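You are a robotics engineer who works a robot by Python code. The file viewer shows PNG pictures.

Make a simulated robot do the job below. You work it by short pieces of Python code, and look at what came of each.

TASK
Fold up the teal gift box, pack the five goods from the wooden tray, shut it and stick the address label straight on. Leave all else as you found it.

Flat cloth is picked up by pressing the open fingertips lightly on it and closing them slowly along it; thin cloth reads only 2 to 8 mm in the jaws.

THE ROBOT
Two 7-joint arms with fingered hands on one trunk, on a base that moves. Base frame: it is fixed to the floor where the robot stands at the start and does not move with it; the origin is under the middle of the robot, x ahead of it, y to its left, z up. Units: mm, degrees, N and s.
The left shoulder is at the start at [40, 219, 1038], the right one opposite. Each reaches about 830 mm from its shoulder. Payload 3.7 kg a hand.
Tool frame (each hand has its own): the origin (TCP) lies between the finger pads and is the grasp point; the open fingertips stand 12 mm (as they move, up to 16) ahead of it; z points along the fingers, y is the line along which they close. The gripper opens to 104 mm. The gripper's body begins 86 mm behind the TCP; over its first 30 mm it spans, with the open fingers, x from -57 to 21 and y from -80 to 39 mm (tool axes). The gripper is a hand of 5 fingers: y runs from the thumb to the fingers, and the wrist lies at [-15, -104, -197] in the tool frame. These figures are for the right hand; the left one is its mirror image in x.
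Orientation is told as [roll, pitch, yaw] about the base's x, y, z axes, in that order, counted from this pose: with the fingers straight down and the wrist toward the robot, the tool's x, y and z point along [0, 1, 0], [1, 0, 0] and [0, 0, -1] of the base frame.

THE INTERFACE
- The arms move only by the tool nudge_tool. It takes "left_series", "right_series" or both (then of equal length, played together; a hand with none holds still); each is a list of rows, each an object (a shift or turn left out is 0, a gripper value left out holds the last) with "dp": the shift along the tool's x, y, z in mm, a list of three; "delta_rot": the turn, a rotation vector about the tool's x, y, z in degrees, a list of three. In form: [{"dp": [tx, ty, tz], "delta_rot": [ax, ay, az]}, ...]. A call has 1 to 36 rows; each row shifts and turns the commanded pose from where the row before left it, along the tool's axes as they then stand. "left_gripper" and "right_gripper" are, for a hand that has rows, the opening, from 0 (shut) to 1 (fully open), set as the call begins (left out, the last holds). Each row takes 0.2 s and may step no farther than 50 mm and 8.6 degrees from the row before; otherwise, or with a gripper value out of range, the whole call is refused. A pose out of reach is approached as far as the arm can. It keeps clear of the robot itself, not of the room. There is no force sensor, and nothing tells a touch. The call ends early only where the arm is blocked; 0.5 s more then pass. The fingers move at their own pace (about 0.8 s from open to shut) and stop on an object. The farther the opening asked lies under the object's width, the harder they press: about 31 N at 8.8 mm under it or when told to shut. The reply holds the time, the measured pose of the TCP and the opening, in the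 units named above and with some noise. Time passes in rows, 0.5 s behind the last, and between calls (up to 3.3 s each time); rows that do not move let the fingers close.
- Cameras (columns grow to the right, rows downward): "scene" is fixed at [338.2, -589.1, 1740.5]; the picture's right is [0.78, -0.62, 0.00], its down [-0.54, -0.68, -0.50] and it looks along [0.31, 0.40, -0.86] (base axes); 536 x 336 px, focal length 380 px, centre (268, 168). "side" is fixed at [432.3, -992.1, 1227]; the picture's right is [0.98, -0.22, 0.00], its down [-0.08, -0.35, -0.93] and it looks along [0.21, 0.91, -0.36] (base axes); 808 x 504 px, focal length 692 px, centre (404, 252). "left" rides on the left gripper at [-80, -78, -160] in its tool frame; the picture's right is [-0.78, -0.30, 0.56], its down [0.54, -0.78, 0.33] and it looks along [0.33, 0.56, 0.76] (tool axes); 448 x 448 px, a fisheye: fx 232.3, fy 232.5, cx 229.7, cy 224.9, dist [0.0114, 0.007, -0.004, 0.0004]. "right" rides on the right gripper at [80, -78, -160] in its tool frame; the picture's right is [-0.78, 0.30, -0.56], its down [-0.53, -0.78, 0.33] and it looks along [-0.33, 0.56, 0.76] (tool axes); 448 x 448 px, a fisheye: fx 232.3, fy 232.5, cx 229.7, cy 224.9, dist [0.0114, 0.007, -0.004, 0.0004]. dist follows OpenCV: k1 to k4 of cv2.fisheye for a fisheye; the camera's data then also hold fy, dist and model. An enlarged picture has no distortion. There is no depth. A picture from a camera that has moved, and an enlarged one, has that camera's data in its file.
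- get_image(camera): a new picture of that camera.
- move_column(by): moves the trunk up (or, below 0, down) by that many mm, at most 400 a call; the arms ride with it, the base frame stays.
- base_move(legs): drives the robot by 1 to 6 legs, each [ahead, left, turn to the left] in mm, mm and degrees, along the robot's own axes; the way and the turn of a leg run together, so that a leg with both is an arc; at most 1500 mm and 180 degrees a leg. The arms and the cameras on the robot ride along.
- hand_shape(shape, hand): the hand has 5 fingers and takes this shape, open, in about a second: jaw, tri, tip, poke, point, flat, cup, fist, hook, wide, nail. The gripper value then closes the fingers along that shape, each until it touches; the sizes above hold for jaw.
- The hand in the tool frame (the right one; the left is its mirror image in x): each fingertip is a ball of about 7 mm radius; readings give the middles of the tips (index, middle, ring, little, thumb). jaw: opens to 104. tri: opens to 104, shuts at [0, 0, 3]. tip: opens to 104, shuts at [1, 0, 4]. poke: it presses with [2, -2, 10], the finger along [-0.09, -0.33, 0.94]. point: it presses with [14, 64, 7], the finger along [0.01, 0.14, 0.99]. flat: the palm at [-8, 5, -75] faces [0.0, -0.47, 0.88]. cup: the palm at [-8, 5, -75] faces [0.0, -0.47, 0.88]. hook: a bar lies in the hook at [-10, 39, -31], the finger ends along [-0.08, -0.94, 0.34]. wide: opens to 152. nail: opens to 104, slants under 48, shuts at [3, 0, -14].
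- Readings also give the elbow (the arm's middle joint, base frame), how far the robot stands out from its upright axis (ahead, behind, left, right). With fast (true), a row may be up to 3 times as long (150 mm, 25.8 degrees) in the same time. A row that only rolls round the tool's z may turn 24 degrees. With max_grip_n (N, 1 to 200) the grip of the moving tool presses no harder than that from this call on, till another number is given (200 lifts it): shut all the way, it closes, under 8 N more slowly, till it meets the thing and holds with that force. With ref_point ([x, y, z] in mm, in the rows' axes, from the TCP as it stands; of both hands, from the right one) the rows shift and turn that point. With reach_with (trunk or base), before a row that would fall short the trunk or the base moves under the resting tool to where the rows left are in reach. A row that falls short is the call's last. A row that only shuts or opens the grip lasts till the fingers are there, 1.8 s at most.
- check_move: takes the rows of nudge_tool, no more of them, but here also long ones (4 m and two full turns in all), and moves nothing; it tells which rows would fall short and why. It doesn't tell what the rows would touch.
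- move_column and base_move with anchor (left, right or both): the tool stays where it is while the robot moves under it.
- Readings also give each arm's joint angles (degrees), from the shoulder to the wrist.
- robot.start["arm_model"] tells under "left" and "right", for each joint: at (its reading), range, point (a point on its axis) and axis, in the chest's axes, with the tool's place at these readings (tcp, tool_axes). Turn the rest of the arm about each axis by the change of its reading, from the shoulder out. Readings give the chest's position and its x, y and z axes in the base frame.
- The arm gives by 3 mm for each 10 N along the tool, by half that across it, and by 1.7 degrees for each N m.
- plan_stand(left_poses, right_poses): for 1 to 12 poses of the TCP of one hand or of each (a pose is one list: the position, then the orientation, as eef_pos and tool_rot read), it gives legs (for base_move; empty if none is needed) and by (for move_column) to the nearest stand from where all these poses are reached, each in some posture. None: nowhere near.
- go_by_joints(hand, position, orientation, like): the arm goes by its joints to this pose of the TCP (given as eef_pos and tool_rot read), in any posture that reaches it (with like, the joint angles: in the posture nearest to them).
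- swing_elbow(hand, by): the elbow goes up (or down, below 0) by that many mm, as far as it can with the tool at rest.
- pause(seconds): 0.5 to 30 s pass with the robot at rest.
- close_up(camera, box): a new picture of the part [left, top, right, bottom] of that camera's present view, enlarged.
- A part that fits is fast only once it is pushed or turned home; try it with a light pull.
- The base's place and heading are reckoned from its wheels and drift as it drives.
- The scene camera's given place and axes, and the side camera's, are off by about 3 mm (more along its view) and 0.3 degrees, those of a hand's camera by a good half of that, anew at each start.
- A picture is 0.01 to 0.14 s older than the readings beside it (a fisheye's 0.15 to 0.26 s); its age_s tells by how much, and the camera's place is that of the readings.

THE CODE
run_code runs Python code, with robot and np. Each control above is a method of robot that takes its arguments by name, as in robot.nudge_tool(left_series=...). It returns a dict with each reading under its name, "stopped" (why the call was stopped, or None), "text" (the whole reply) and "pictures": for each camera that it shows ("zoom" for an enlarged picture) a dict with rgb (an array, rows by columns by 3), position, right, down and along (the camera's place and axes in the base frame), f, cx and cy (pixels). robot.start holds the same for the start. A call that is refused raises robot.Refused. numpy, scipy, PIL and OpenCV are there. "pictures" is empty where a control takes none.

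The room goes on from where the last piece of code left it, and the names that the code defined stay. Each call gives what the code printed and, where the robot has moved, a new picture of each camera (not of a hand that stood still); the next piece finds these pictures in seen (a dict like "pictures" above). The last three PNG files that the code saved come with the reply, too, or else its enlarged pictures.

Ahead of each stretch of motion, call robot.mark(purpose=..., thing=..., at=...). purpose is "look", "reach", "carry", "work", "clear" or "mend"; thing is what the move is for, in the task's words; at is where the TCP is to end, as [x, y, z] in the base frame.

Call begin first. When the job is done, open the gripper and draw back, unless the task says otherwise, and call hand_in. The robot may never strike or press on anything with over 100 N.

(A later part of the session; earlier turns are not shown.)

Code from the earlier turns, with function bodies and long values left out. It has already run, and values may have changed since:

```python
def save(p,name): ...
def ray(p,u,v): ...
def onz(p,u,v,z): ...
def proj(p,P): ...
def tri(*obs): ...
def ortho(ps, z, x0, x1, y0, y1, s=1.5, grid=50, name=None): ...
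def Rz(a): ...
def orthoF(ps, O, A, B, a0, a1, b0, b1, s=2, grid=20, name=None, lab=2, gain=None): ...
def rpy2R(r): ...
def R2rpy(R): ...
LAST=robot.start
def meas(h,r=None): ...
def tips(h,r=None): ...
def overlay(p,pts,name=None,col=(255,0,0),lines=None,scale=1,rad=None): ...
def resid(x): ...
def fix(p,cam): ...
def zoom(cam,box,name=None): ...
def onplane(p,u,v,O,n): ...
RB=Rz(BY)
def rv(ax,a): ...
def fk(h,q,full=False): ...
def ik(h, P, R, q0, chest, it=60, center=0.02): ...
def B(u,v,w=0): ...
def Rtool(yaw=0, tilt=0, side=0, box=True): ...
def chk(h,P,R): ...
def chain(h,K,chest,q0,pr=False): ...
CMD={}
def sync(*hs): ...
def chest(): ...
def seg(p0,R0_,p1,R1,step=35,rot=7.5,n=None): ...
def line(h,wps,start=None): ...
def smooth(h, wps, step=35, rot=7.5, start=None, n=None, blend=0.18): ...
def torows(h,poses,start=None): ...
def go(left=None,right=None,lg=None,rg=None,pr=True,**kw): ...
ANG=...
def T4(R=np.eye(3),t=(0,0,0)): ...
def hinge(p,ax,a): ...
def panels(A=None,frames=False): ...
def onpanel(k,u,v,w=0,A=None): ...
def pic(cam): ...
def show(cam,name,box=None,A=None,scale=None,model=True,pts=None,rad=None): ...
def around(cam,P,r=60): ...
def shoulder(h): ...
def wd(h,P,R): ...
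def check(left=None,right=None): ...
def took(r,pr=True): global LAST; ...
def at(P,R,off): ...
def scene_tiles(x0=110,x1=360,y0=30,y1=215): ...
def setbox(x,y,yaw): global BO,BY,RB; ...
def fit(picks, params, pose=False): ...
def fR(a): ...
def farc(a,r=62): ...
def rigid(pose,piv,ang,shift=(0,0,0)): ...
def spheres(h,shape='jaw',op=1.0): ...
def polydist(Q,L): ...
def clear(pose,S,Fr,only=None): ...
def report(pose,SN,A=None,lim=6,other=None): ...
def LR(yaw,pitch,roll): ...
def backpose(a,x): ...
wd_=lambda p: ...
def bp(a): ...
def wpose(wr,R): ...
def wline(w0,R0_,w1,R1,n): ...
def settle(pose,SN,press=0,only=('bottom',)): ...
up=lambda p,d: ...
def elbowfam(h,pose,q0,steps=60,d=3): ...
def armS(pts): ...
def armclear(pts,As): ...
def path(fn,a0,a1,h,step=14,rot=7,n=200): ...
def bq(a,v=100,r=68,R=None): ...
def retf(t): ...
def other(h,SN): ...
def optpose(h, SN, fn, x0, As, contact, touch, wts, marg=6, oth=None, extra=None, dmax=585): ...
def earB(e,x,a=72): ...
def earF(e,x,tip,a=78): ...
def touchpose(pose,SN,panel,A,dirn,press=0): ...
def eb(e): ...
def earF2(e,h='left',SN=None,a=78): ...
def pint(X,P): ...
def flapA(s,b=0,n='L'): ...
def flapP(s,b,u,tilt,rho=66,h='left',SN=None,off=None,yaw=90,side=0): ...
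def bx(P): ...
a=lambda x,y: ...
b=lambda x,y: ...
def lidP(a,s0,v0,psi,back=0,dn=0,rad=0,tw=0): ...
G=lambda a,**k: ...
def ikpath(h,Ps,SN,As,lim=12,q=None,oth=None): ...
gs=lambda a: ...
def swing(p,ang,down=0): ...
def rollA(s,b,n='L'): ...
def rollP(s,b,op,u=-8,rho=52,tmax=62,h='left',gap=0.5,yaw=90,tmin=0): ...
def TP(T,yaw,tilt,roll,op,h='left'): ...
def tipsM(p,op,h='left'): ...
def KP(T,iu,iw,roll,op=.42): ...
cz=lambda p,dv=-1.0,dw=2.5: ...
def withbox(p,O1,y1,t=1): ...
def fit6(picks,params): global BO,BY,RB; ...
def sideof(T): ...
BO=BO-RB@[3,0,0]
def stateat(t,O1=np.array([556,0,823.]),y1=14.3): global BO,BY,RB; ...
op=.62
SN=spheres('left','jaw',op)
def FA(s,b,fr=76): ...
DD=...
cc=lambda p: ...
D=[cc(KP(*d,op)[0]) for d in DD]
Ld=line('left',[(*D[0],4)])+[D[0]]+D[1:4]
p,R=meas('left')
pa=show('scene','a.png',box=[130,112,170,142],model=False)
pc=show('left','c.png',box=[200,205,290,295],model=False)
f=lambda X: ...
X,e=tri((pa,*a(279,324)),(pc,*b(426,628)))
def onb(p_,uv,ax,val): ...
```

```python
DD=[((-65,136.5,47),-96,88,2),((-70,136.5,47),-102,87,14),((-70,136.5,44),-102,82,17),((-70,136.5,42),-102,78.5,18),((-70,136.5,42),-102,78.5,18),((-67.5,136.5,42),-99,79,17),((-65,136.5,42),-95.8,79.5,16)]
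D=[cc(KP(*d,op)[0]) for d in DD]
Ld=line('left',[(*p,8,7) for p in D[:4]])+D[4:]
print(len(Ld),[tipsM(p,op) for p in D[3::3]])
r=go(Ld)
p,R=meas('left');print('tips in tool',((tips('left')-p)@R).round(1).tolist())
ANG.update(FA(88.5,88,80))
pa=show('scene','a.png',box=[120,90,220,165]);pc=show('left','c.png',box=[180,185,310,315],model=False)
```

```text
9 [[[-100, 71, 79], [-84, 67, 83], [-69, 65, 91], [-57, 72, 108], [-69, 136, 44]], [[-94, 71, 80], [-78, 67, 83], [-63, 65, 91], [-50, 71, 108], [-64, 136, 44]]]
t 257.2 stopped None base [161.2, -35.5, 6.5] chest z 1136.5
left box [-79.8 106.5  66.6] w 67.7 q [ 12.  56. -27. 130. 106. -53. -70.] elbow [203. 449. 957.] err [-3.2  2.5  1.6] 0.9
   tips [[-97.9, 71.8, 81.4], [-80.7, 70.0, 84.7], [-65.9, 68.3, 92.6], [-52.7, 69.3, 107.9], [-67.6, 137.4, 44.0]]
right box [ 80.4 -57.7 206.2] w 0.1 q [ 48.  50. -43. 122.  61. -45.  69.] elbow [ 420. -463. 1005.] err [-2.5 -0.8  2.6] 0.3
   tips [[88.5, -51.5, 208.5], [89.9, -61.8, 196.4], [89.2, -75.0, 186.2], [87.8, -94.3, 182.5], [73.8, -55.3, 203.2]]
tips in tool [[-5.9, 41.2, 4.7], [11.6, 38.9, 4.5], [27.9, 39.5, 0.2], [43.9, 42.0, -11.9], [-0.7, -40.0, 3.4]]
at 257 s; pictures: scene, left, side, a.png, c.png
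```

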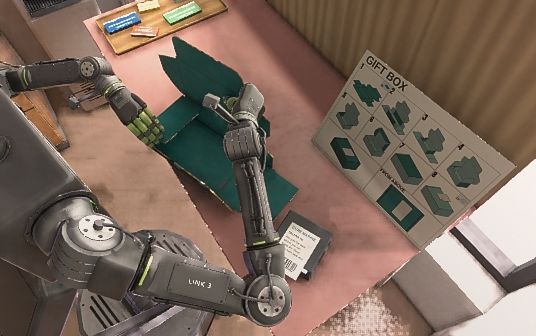

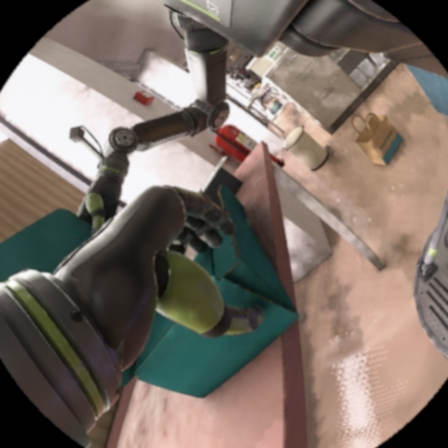

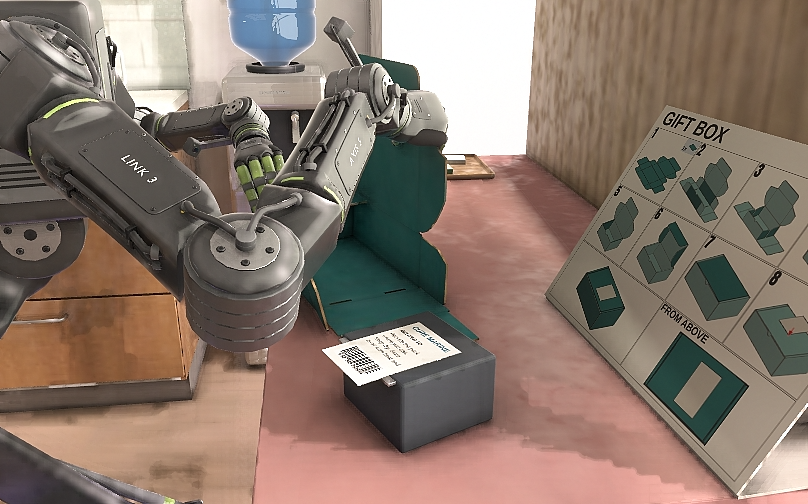

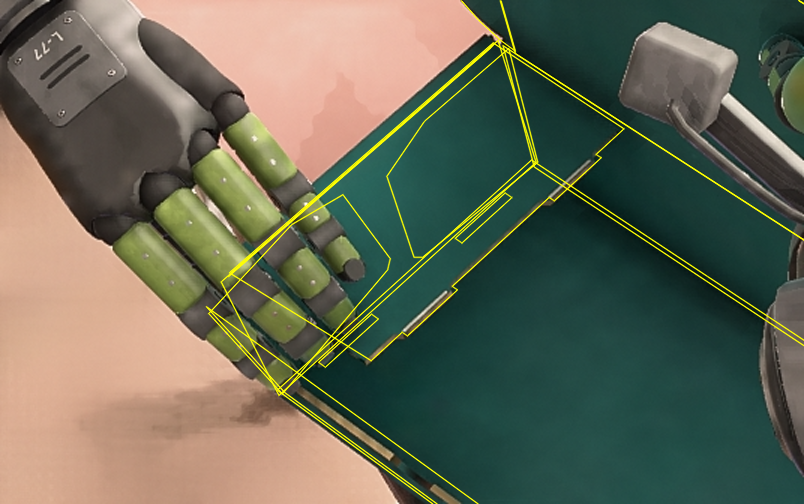

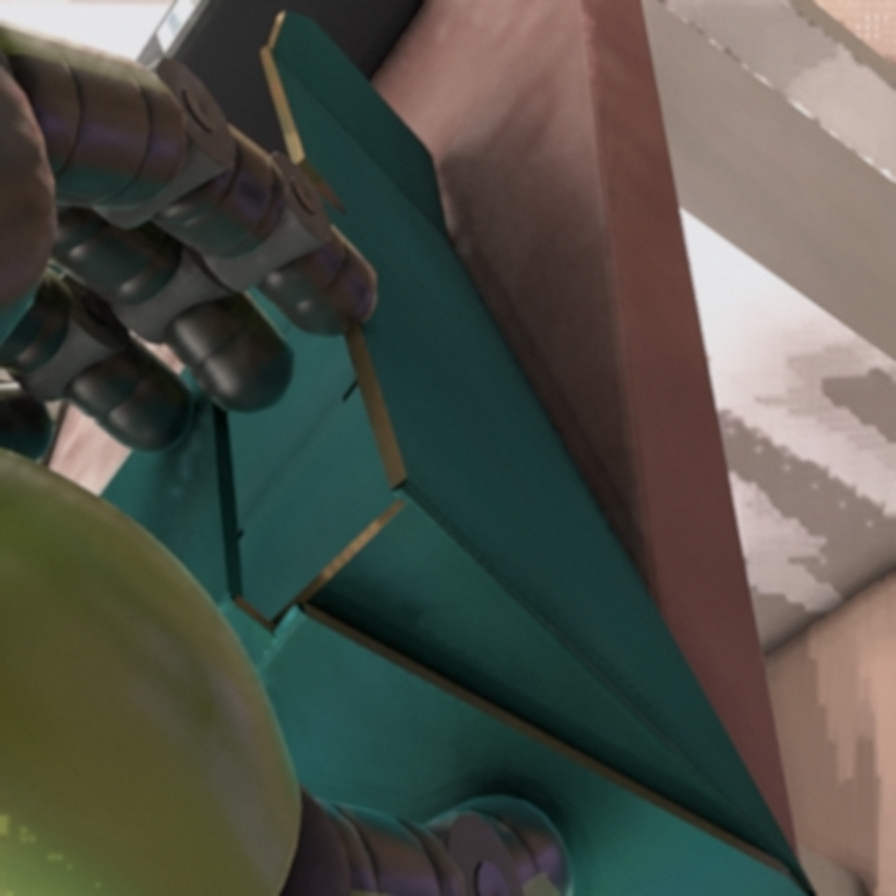

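```python
DD=[((-64,136.5,43),-95.8,79.5,8),((-63,136.5,44),-95.6,79.6,0),((-62,136.5,45),-95.2,79.8,-7),((-61,136.5,45),-94.2,80,-10),((-58.5,136.5,45),-91,80.5,-7),((-56,136.5,45),-88,81,-5)]
D=[cc(KP(*d,op)[0]) for d in DD]
Ld=line('left',[(*p,8,8.4) for p in D])
r=go(Ld)
p,R=meas('left');print('tips in tool',((tips('left')-p)@R).round(1).tolist())
ANG.update(FA(88.5,100,84))
pa=show('scene','a.png',box=[120,90,220,165]);pc=show('left','c.png',box=[180,185,310,315],model=False)
```

```text
t 258.9 stopped None base [161.3, -35.6, 6.5] chest z 1137.5
left box [-69.3 102.6  66.9] w 61.5 q [ 30.  46. -37. 115. 112. -74. -58.] elbow [279. 424. 951.] err [-2.3 -0.1  0.4] 0.8
   tips [[-89.8, 69.9, 83.0], [-73.4, 66.4, 78.6], [-57.8, 58.8, 81.8], [-39.7, 61.8, 90.3], [-58.0, 133.0, 47.8]]
right box [ 80.1 -59.8 205.7] w 0.1 q [ 48.  50. -43. 122.  61. -45.  69.] elbow [ 420. -463. 1005.] err [-2.8 -2.9  2.1] 0.2
   tips [[86.9, -54.0, 208.7], [89.6, -63.9, 195.9], [88.9, -77.4, 185.1], [87.6, -96.4, 182.0], [73.5, -57.4, 202.7]]
tips in tool [[-6.8, 41.1, 3.1], [9.9, 36.7, 4.4], [26.9, 39.3, 0.7], [41.6, 34.6, -12.3], [-0.5, -37.6, 2.7]]
at 259 s; pictures: scene, left, side, a.png, c.png
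```

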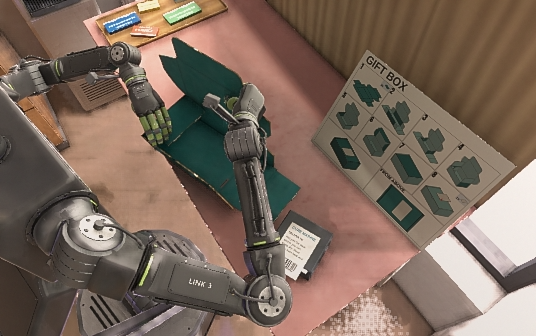

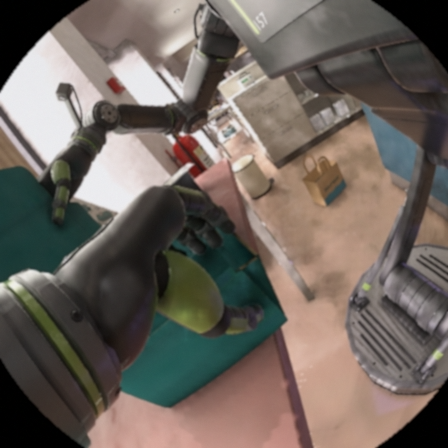

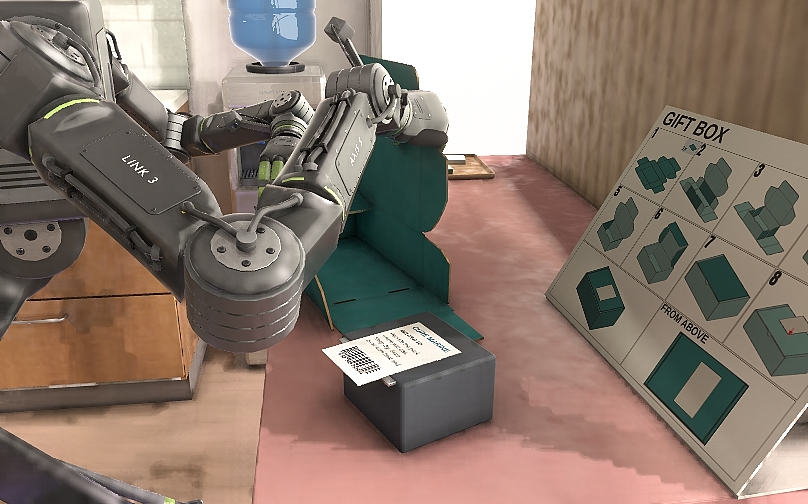

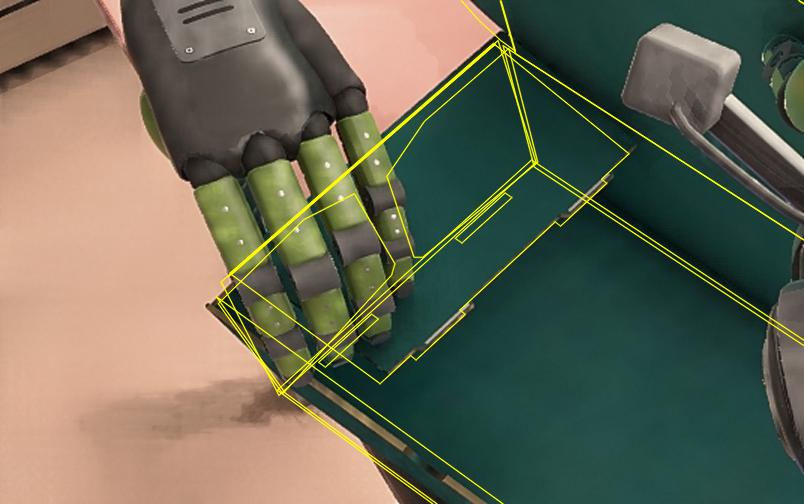

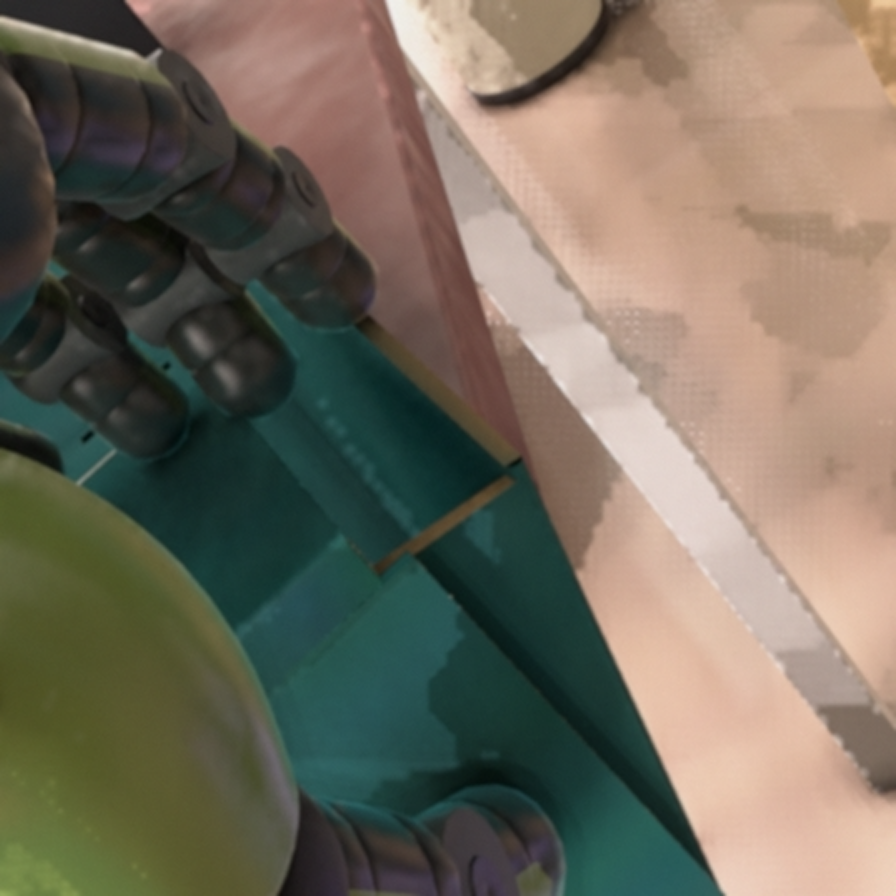

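```python
setbox(*(BO+RB@[3,-0.5,0])[:2],14.2)
DD=[((-59,139,44),-91.5,81,2),((-59,139.5,43),-91.5,81,9),((-59,139.5,43),-91.2,81,12),((-56.5,139.5,43),-88.5,81.3,12),((-54,139.5,43),-85.8,81.5,11)]
D=[cc(KP(*d,op)[0]) for d in DD]
print(tipsM(CMD['left'],op),[tipsM(p,op) for p in D[::2]])
Ld=line('left',[(*p,8,8.4) for p in D])
r=go(Ld)
p,R=meas('left');print('tips in tool',((tips('left')-p)@R).round(1).tolist())
ANG.update(FA(87,95,85))
pa=show('scene','a.png',box=[120,90,220,165]);pc=show('left','c.png',box=[180,185,310,315],model=False)
```

```text
[[-89, 72, 81], [-73, 65, 79], [-57, 59, 82], [-40, 60, 95], [-57, 136, 47]] [[[-90, 74, 81], [-74, 68, 81], [-58, 63, 86], [-41, 66, 100], [-58, 138, 46]], [[-89, 75, 81], [-73, 70, 84], [-58, 67, 90], [-44, 72, 107], [-58, 139, 45]], [[-84, 75, 81], [-68, 70, 84], [-52, 67, 90], [-38, 72, 106], [-53, 139, 45]]]
t 260.3 stopped None base [161.3, -35.5, 6.5] chest z 1137.5
left box [-67.7 108.7  66.9] w 62.9 q [ 17.  52. -29. 124. 110. -61. -69.] elbow [224. 442. 951.] err [-1.9  1.5  0.6] 0.7
   tips [[-87.1, 74.7, 83.0], [-69.5, 72.8, 83.7], [-55.0, 69.2, 90.2], [-39.6, 75.7, 101.5], [-54.8, 139.0, 45.2]]
right box [ 77.1 -59.6 205.6] w 0.1 q [ 48.  50. -43. 122.  61. -45.  69.] elbow [ 420. -463. 1005.] err [-2.6 -3.   2. ] 0.2
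   tips [[83.9, -53.8, 208.6], [86.6, -63.8, 195.8], [85.9, -77.2, 185.0], [84.4, -96.2, 181.9], [71.7, -57.3, 201.7]]
tips in tool [[-6.2, 41.7, 4.0], [11.1, 37.9, 4.4], [26.9, 39.3, 0.7], [41.6, 34.6, -12.3], [0.1, -39.3, 2.8]]
at 260 s; pictures: scene, left, side, a.png, c.png
```

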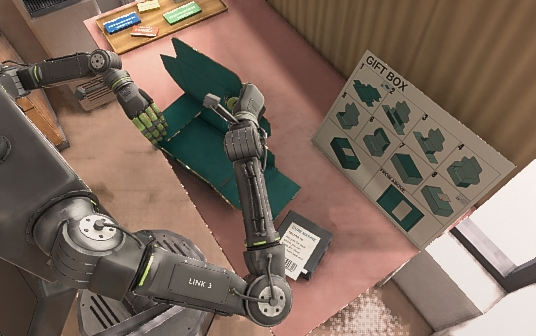

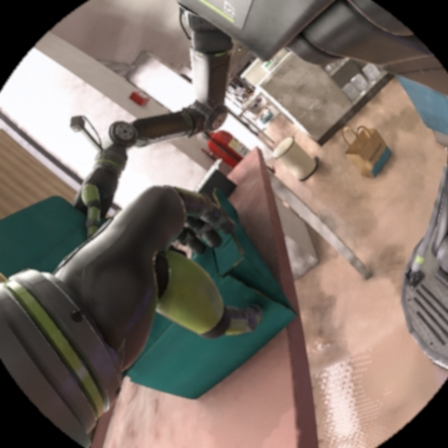

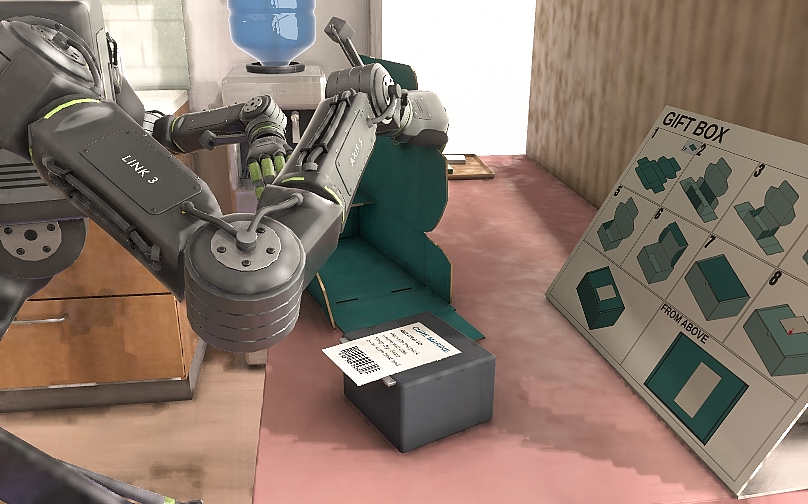

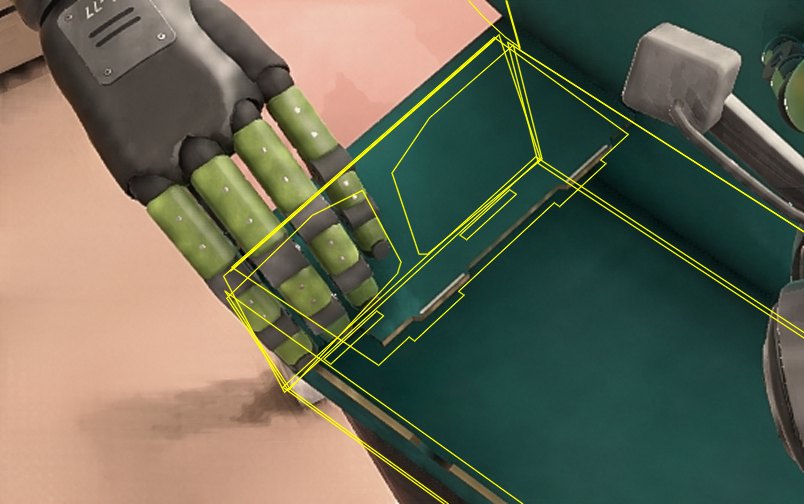

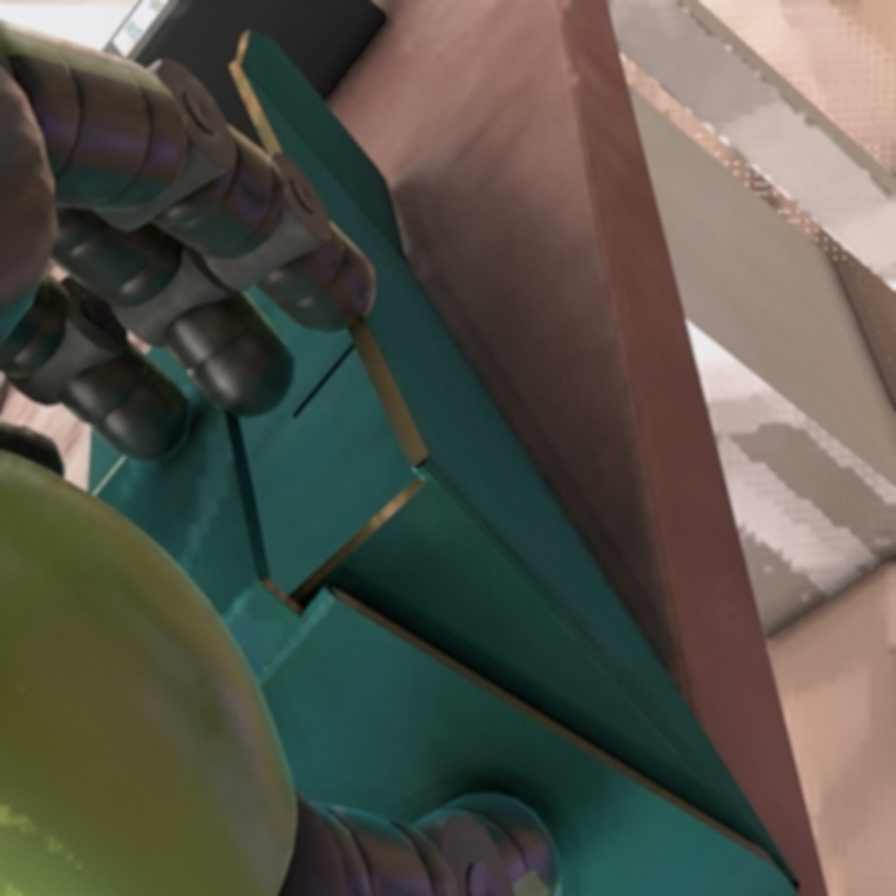

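```python
pa=show('scene','a.png',box=[120,90,220,165],model=False)
pb=show('side','b.png',box=[280,100,520,350],model=False)
pd=show('scene','c.png',box=[180,135,320,230],model=False)
```

```text
at 260 s; pictures: a.png, b.png, c.png
```

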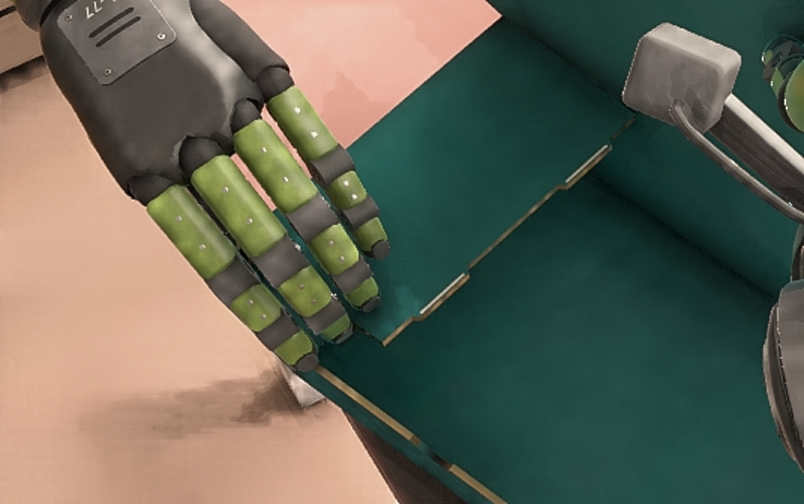

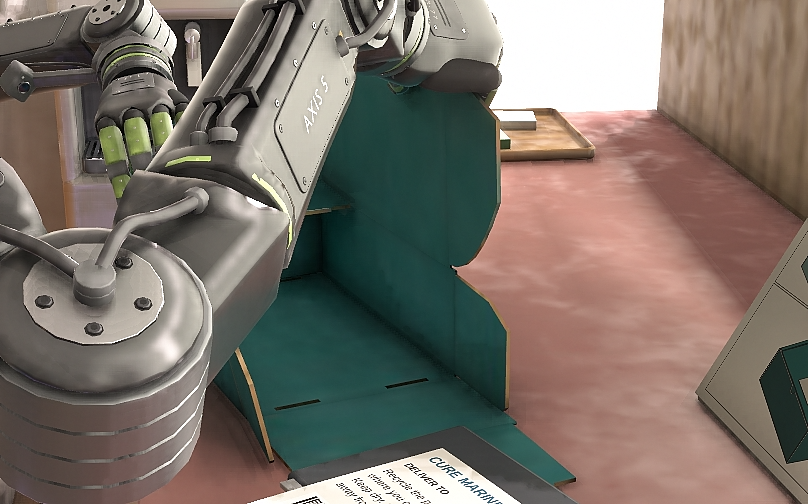

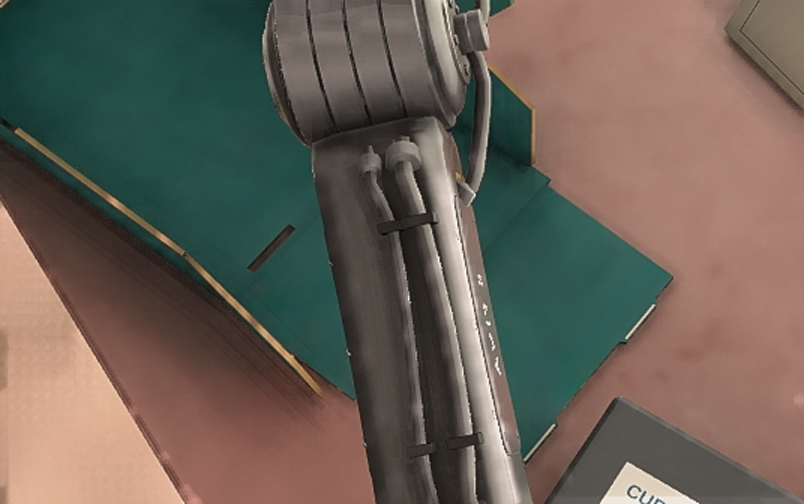

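```python
picks=[(pd,a(292,227),'bottom',(-26,-119.3,0)),(pd,a(250,270),'bottom',(-58,-119.3,0)),(pd,a(672,278),'inR',(73,-292,0)),(pd,a(353,400),'sideR',(-80,-206.5,0)),(pd,a(550,180),'sideR',(80,-206.5,0)),
(pa,a(385,345),'inL',(-73,292,-1.5)),(pa,a(634,120),'inL',(73,292,-1.5)),(pa,a(420,319),'inL',(-56,295,-1.5)),(pa,a(467,275),'inL',(-28,295,-1.5)),(pa,a(568,187),'inL',(28,295,-1.5)),
(pd,a(186,254),'front',(-159,-122.3,-1.5)),(pb,(427,379),'bottom',(58,-119.3,0)),(pb,(386,387),'bottom',(26,-119.3,0)),(pb,(319,401),'bottom',(-26,-119.3,0)),(pb,(275,409),'bottom',(-58,-119.3,0)),
(pb,(507,330),'ebR',(142,-197,-1.5)),(pb,(489,301),'ebR',(155,-172,-1.5)),(pb,(458,273),'ebR',(158,-122.3,-1.5)),(pb,(453,265),'lid',(162,-114.5,-1.5)),(pb,(499,202),'dustR',(227,-186,-1.5)),(pb,(498,122),'dustR',(282,-186,-1.5)),(pb,(575,478),'inR',(73,-292,0)),(pb,(517,421),'sideR',(80,-206.5,0)),
(pc,b(421,461),'front',(-159,122.3,-1.5)),(pc,b(330,590),'sideL',(-80,206.5,-3))]
fit(picks,['sideL','in2L','front','back','lid'],pose=True)
took(LAST)
```

```text
{'sideL': np.float64(85.0), 'in2L': np.float64(59.7), 'front': np.float64(78.2), 'back': np.float64(90.0), 'lid': np.float64(3.1)} [561.    1.2 823. ] 13.35 res [0.4 0.5 0.5 1.1 0.8 0.7 1.1 0.6 1.  1.1 0.5 0.3 0.6 0.4 0.2 1.6 1.3 1.3
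 1.2 1.5 0.7 0.3 1.3 0.7 0.3]
t 260.3 stopped None base [161.3, -35.5, 6.5] chest z 1137.5
left box [-76.8 106.3  66.9] w 62.9 q [ 17.  52. -29. 124. 110. -61. -69.] elbow [224. 442. 951.] err [-1.9  1.4  0.6] 0.7
   tips [[-95.7, 72.0, 83.0], [-78.1, 70.3, 83.7], [-63.5, 67.0, 90.2], [-48.2, 73.7, 101.5], [-64.4, 136.8, 45.2]]
right box [ 70.4 -59.9 205.6] w 0.1 q [ 48.  50. -43. 122.  61. -45.  69.] elbow [ 420. -463. 1005.] err [-2.6 -3.   2. ] 0.2
   tips [[77.1, -54.0, 208.6], [80.0, -63.9, 195.8], [79.4, -77.4, 185.0], [78.3, -96.4, 181.9], [65.0, -57.7, 201.7]]
at 260 s; pictures: none, as the robot has not moved
```

```python
DD=[((-65,140,47),-96.5,87,10),((-69,141.5,47),-102,87,11),((-72,141.5,46),-106,85,12)]
D=[cc(KP(*d,op)[0]) for d in DD]
print([tipsM(p,op) for p in D])
r=go(line('left',[(*p,8,8.4) for p in D]))
ANG.update(FA(84,92,76))
pa=show('scene','a.png',box=[120,90,220,165]);pc=show('left','c.png',box=[180,185,310,315],model=False)
```

```text
[[[-95, 76, 87], [-78, 71, 89], [-63, 68, 95], [-48, 74, 111], [-64, 139, 49]], [[-100, 79, 87], [-84, 73, 89], [-69, 70, 96], [-54, 75, 112], [-68, 141, 49]], [[-104, 79, 85], [-88, 73, 88], [-73, 70, 94], [-58, 75, 110], [-71, 141, 48]]]
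t 261.4 stopped None base [161.3, -35.5, 6.5] chest z 1136.9
left box [-85.4 112.4  66.5] w 62.4 q [ 16.  53. -28. 124. 112. -62. -72.] elbow [220. 444. 953.] err [-0.5  2.4 -3.1] 0.3
   tips [[-104.4, 81.0, 81.5], [-88.2, 75.9, 84.7], [-72.6, 72.4, 91.6], [-60.2, 72.7, 105.0], [-71.4, 142.7, 43.5]]
right box [ 72.  -58.3 205.9] w 0.1 q [ 48.  50. -43. 122.  61. -45.  69.] elbow [ 420. -463. 1005.] err [-1.  -1.4  2.3] 0.2
   tips [[78.7, -52.4, 208.9], [81.6, -62.3, 196.1], [81.0, -75.8, 185.3], [79.9, -94.8, 182.2], [66.6, -56.1, 202.0]]
at 261 s; pictures: scene, left, side, a.png, c.png
```

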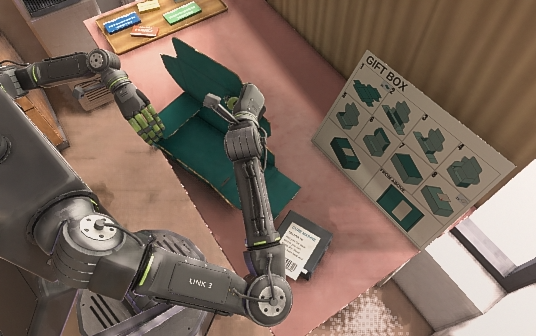

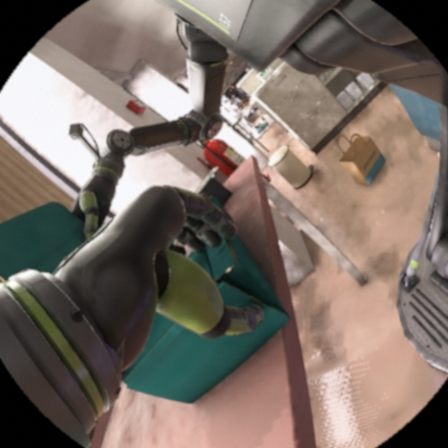

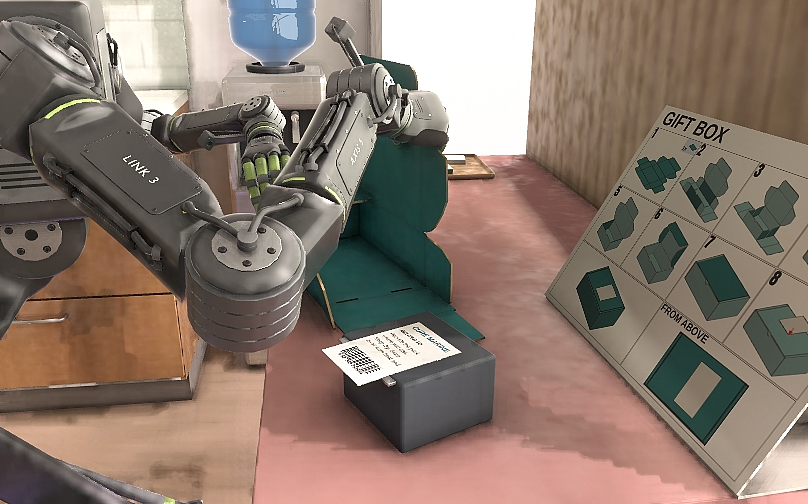

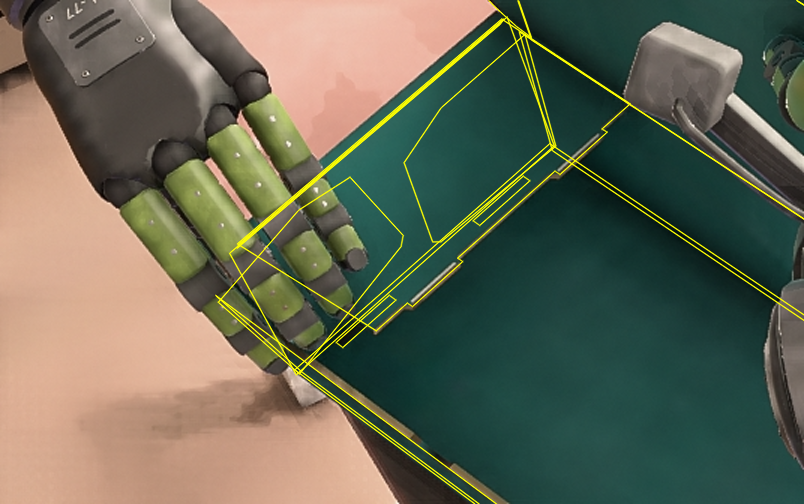

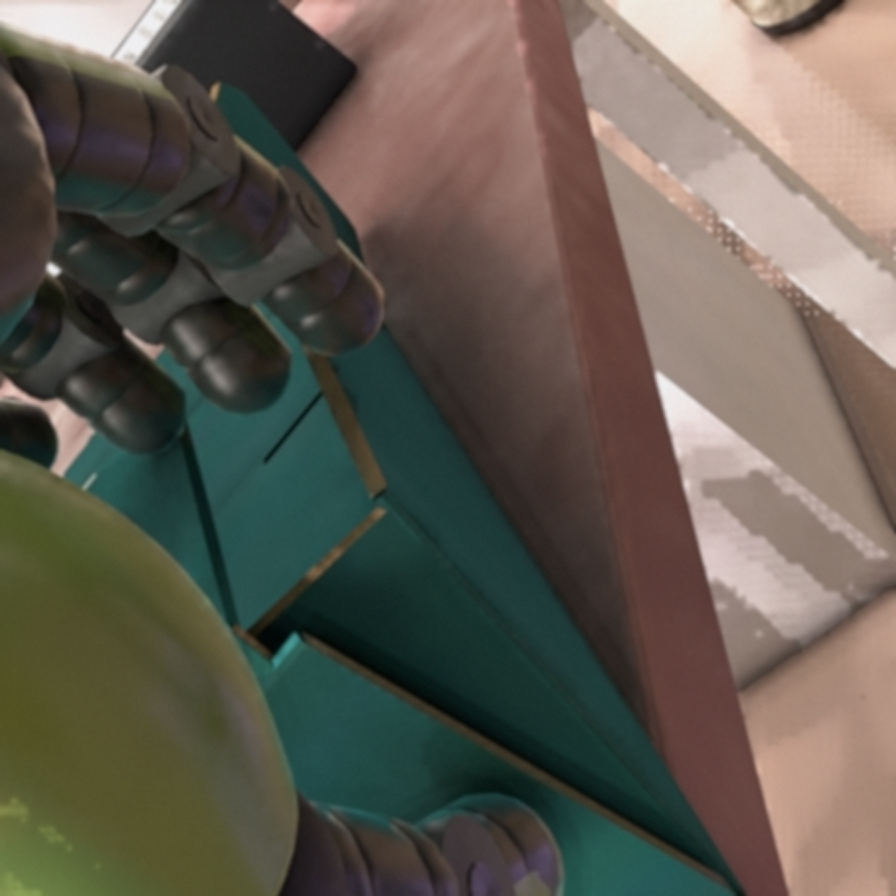

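```python
DD=[((-72.5,140,44),-107.5,81.5,15),((-72.5,138.5,42),-107,78.5,18),((-72.5,137.5,42),-103.5,78,17),((-72.5,137,42),-100,78,15),((-72.5,137,42),-96.8,78,12)]
D=[cc(KP(*d,op)[0]) for d in DD]
print([tipsM(p,op) for p in D[1::3]])
r=go(line('left',[(*p,8,8.4) for p in D]))
ANG.update(FA(87.5,92,83.5))
pa=show('scene','a.png',box=[120,90,220,165]);pc=show('left','c.png',box=[180,185,310,315],model=False)
```

```text
[[[-105, 74, 79], [-89, 70, 83], [-75, 67, 91], [-62, 73, 108], [-72, 138, 44]], [[-95, 68, 78], [-79, 65, 81], [-63, 64, 88], [-50, 70, 104], [-72, 136, 44]]]
t 262.9 stopped None base [161.3, -35.6, 6.5] chest z 1136.6
left box [-81.8 105.3  61. ] w 63.2 q [ 14.  56. -29. 130. 102. -52. -62.] elbow [211. 451. 960.] err [-0.9  2.5 -3.2] 0.4
   tips [[-96.0, 70.9, 74.4], [-79.2, 68.1, 77.6], [-63.4, 66.7, 84.7], [-51.7, 68.4, 99.9], [-72.4, 138.7, 38.9]]
right box [ 71.8 -57.9 205.6] w 0.1 q [ 48.  50. -43. 122.  61. -45.  69.] elbow [ 420. -463. 1005.] err [-1.2 -1.1  2. ] 0.2
   tips [[78.9, -51.3, 209.6], [81.4, -62.0, 195.8], [80.8, -75.4, 185.0], [79.7, -94.4, 181.9], [66.1, -55.8, 202.7]]
at 263 s; pictures: scene, left, side, a.png, c.png
```

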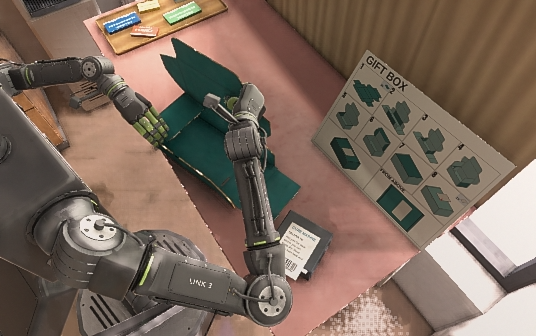

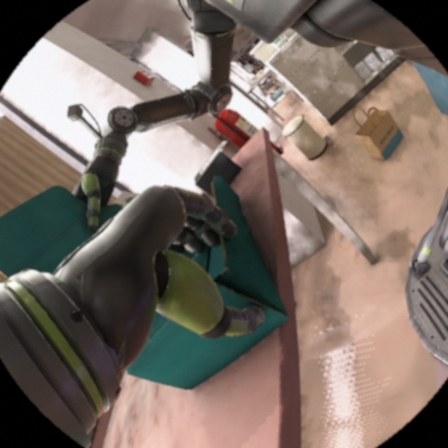

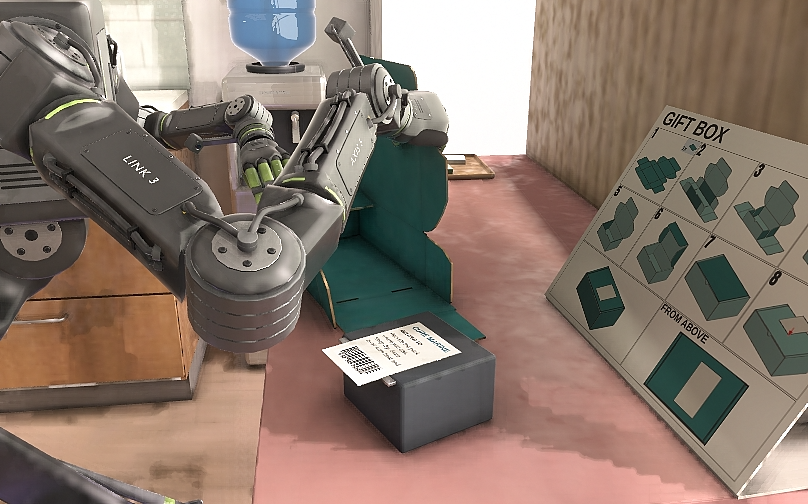

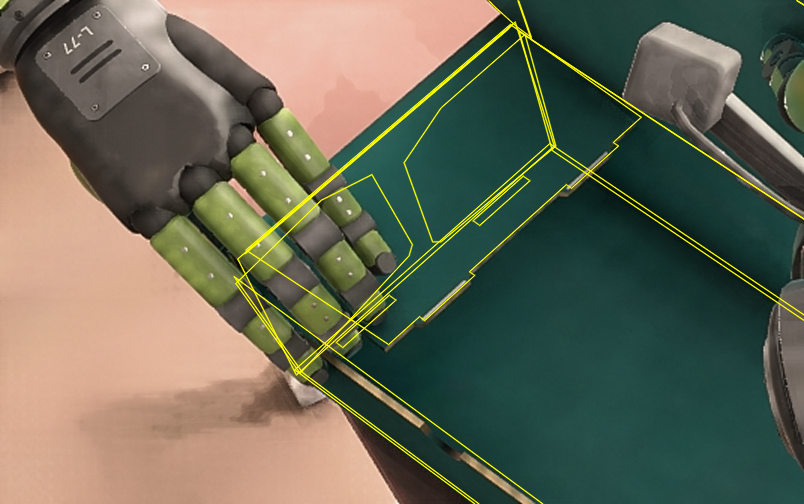

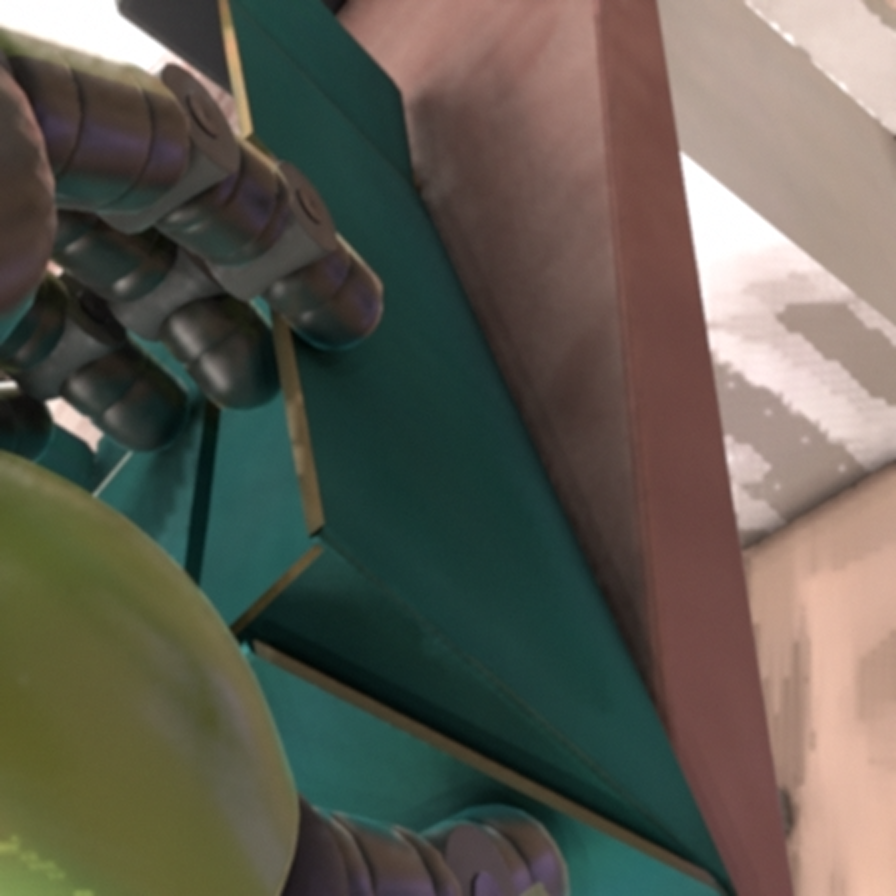

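```python
DD=[((-72.5,135.5,43),-96.8,78,4),((-72.5,135.5,43),-96.8,77.8,-4),((-72.5,135.8,43),-96.8,77.6,-12),((-72.5,136,43),-96.5,77.5,-19),((-72,136,43),-93,77.5,-19),((-71.5,136,43),-89.8,77.5,-17)]
D=[cc(KP(*d,op)[0]) for d in DD]
print([tipsM(p,op) for p in D[3::2]],report(D[-1],SN,FA(88.5,112,89),8))
r=go(line('left',[(*p,8,8.4) for p in D]))
ANG.update(FA(88.5,112,88.5))
pa=show('scene','a.png',box=[120,90,220,165]);pc=show('left','c.png',box=[180,185,310,315],model=False)
```

```text
[[[-95, 66, 78], [-80, 60, 72], [-64, 54, 71], [-43, 55, 80], [-71, 135, 45]], [[-88, 65, 78], [-73, 60, 72], [-56, 56, 72], [-36, 58, 82], [-70, 135, 45]]] i1/front:7 i2/front:-3 itip/front:-1 m2/front:0 mtip/front:-1 ttip/front:6 t2/efL:5 ttip/efL:2 t1/sideL:6 t2/sideL:2 ttip/sideL:-1 t1/stripL:7 mtip/inL:2 rtip/inL:3
t 264.5 stopped None base [161.3, -35.5, 6.5] chest z 1136.6
left box [-76.6 100.1  61.2] w 65.2 q [ 32.  45. -39. 112. 112. -75. -47.] elbow [289. 419. 947.] err [-1.4  0.6 -1.8] 0.7
   tips [[-89.9, 66.0, 75.4], [-73.7, 60.5, 70.8], [-58.7, 56.8, 70.9], [-39.8, 54.1, 78.8], [-70.9, 135.1, 42.1]]
right box [ 71.7 -57.9 205.6] w 0.1 q [ 48.  50. -43. 122.  61. -45.  69.] elbow [ 420. -463. 1005.] err [-1.3 -1.   2. ] 0.2
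   tips [[78.8, -51.3, 209.6], [81.3, -61.9, 195.8], [80.7, -75.4, 185.0], [81.1, -94.8, 182.1], [66.0, -55.8, 202.7]]
at 264 s; pictures: scene, left, side, a.png, c.png
```

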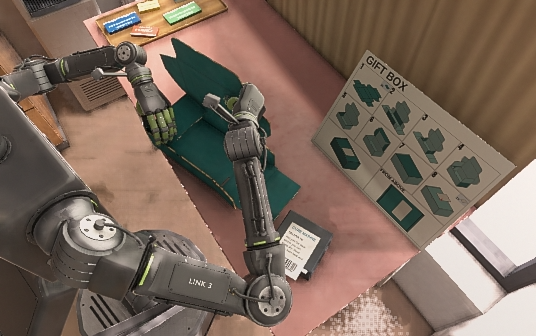

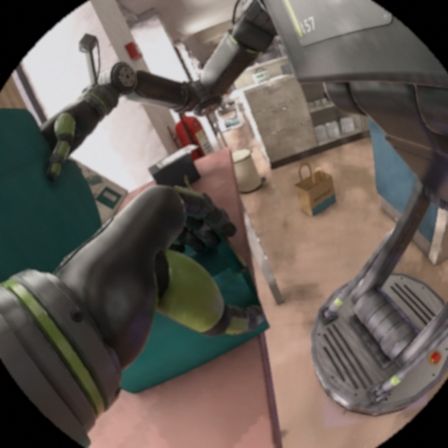

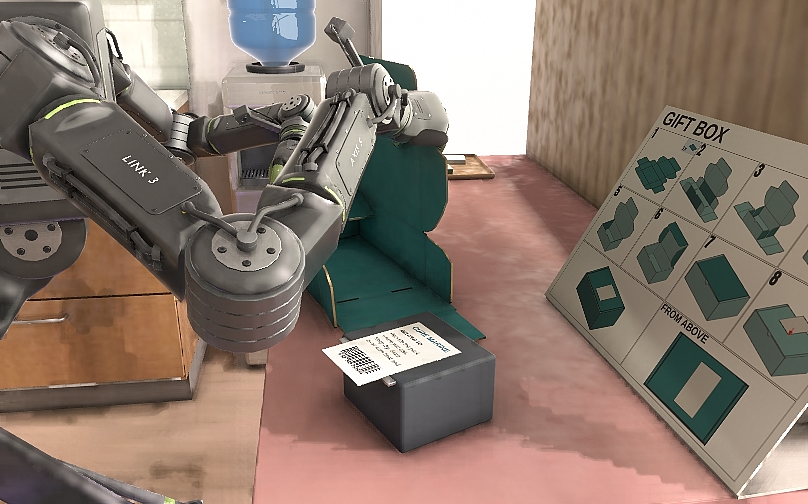

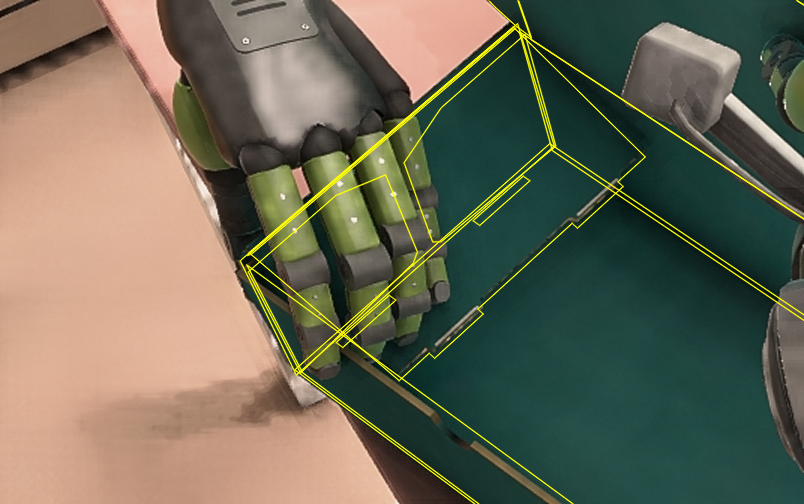

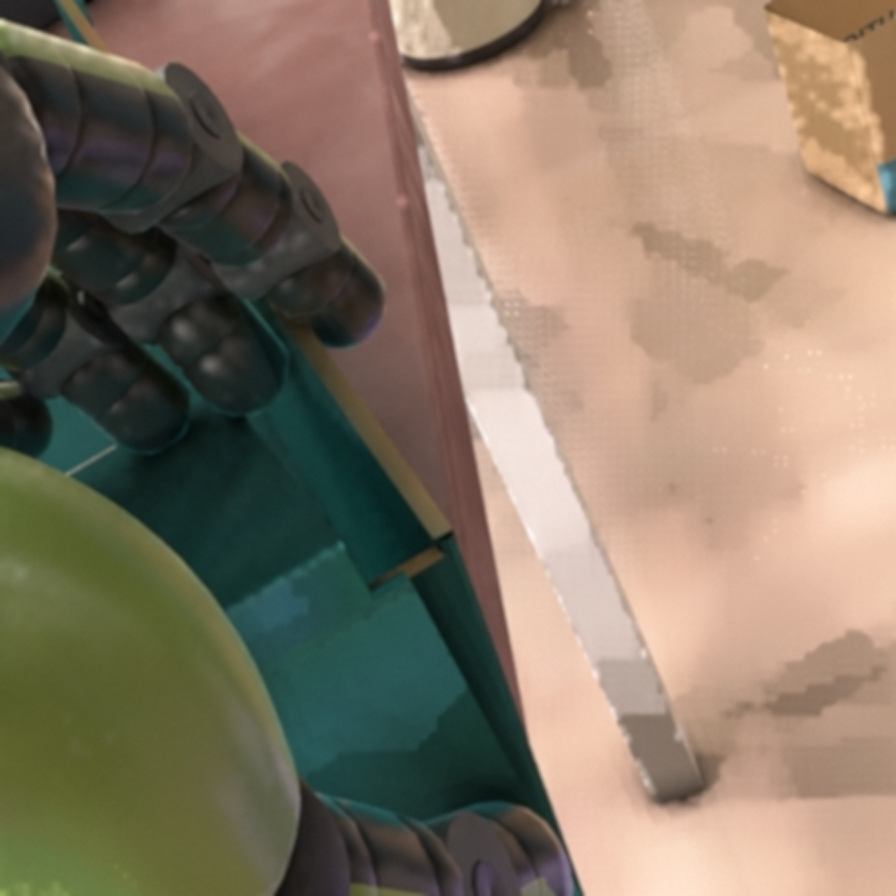

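```python
DD=[((-71,136,43),-88,77.8,-19),((-71,136,44),-87.8,82,-26),((-70,136,45),-85.5,86.5,-32),((-66,136,45),-75,86,-31),((-61,136,45),-67,79,-22),((-57,136,44),-63,70,-12),((-54,136,43),-60.5,64,-5)]
D=[cc(KP(*d,op)[0]) for d in DD]
for p in D:print(tipsM(p,op),round(wd_(p)),report(p,SN,FA(88.5,115,87),3))
Ld=line('left',[(*p,9,8.4) for p in D])
if check(Ld):
    robot.mark(purpose='work',thing='left side wall of the gift box (roll over)',at=[float(x) for x in D[-1][0]])
    r=go(Ld)
    ANG.update(FA(88.5,118,86))
    pa=show('scene','a.png',box=[120,90,220,165]);pc=show('left','c.png',box=[200,200,340,340],model=False)
```

```text
[[-86, 64, 78], [-71, 60, 72], [-54, 56, 71], [-34, 58, 80], [-69, 135, 45]] 382 i2/front:-5 itip/front:-6 mtip/front:3 ttip/efL:2 t2/sideL:2 ttip/sideL:-1
[[-86, 66, 82], [-72, 60, 75], [-56, 55, 72], [-35, 56, 79], [-69, 135, 46]] 408 i2/front:-1 itip/front:-5 mtip/front:2 ttip/efL:2 t2/sideL:2 ttip/sideL:-1
[[-84, 68, 86], [-70, 61, 78], [-55, 55, 74], [-33, 56, 78], [-68, 135, 47]] 430 itip/front:-2 adapt/dustL:-1 ttip/efL:2 t2/sideL:2 ttip/sideL:-1
[[-73, 66, 86], [-59, 61, 78], [-43, 57, 73], [-22, 60, 79], [-64, 135, 47]] 418 itip/front:3 ttip/efL:2 t2/sideL:2 ttip/sideL:-1
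[[-65, 62, 79], [-50, 60, 73], [-33, 58, 71], [-13, 62, 79], [-59, 135, 47]] 383 ttip/efL:2 t2/sideL:2 ttip/sideL:-1
[[-62, 59, 70], [-45, 58, 66], [-28, 57, 67], [-10, 62, 79], [-56, 135, 46]] 348 ttip/efL:2 t2/sideL:1 ttip/sideL:-1 mtip/inL:0 rtip/inL:1
[[-59, 58, 64], [-42, 57, 62], [-25, 57, 65], [-9, 62, 79], [-53, 135, 45]] 326 ttip/efL:2 t1/sideL:3 t2/sideL:1 ttip/sideL:-1 itip/inL:-1 mtip/inL:-3 rtip/inL:-0
check 9 rows: ok
t 266.7 stopped None base [161.3, -35.6, 6.5] chest z 1136.4
left box [-55.6  96.9  58.7] w 69.0 q [ 34.  50. -42. 124.  92. -63. -32.] elbow [278. 438. 972.] err [-2.9  0.3  1.4] 1.1
   tips [[-62.3, 57.2, 65.3], [-46.5, 55.2, 64.9], [-29.2, 59.2, 66.8], [-12.9, 57.6, 79.1], [-55.4, 135.6, 45.5]]
right box [ 72.7 -59.4 205.3] w 0.1 q [ 48.  50. -43. 122.  61. -45.  68.] elbow [ 417. -466. 1007.] err [-0.3 -2.5  1.7] 0.3
   tips [[78.5, -52.8, 208.8], [82.3, -63.5, 195.6], [83.2, -77.1, 186.1], [83.9, -95.2, 180.7], [67.7, -57.3, 201.9]]
at 267 s; pictures: scene, left, side, a.png, c.png
```

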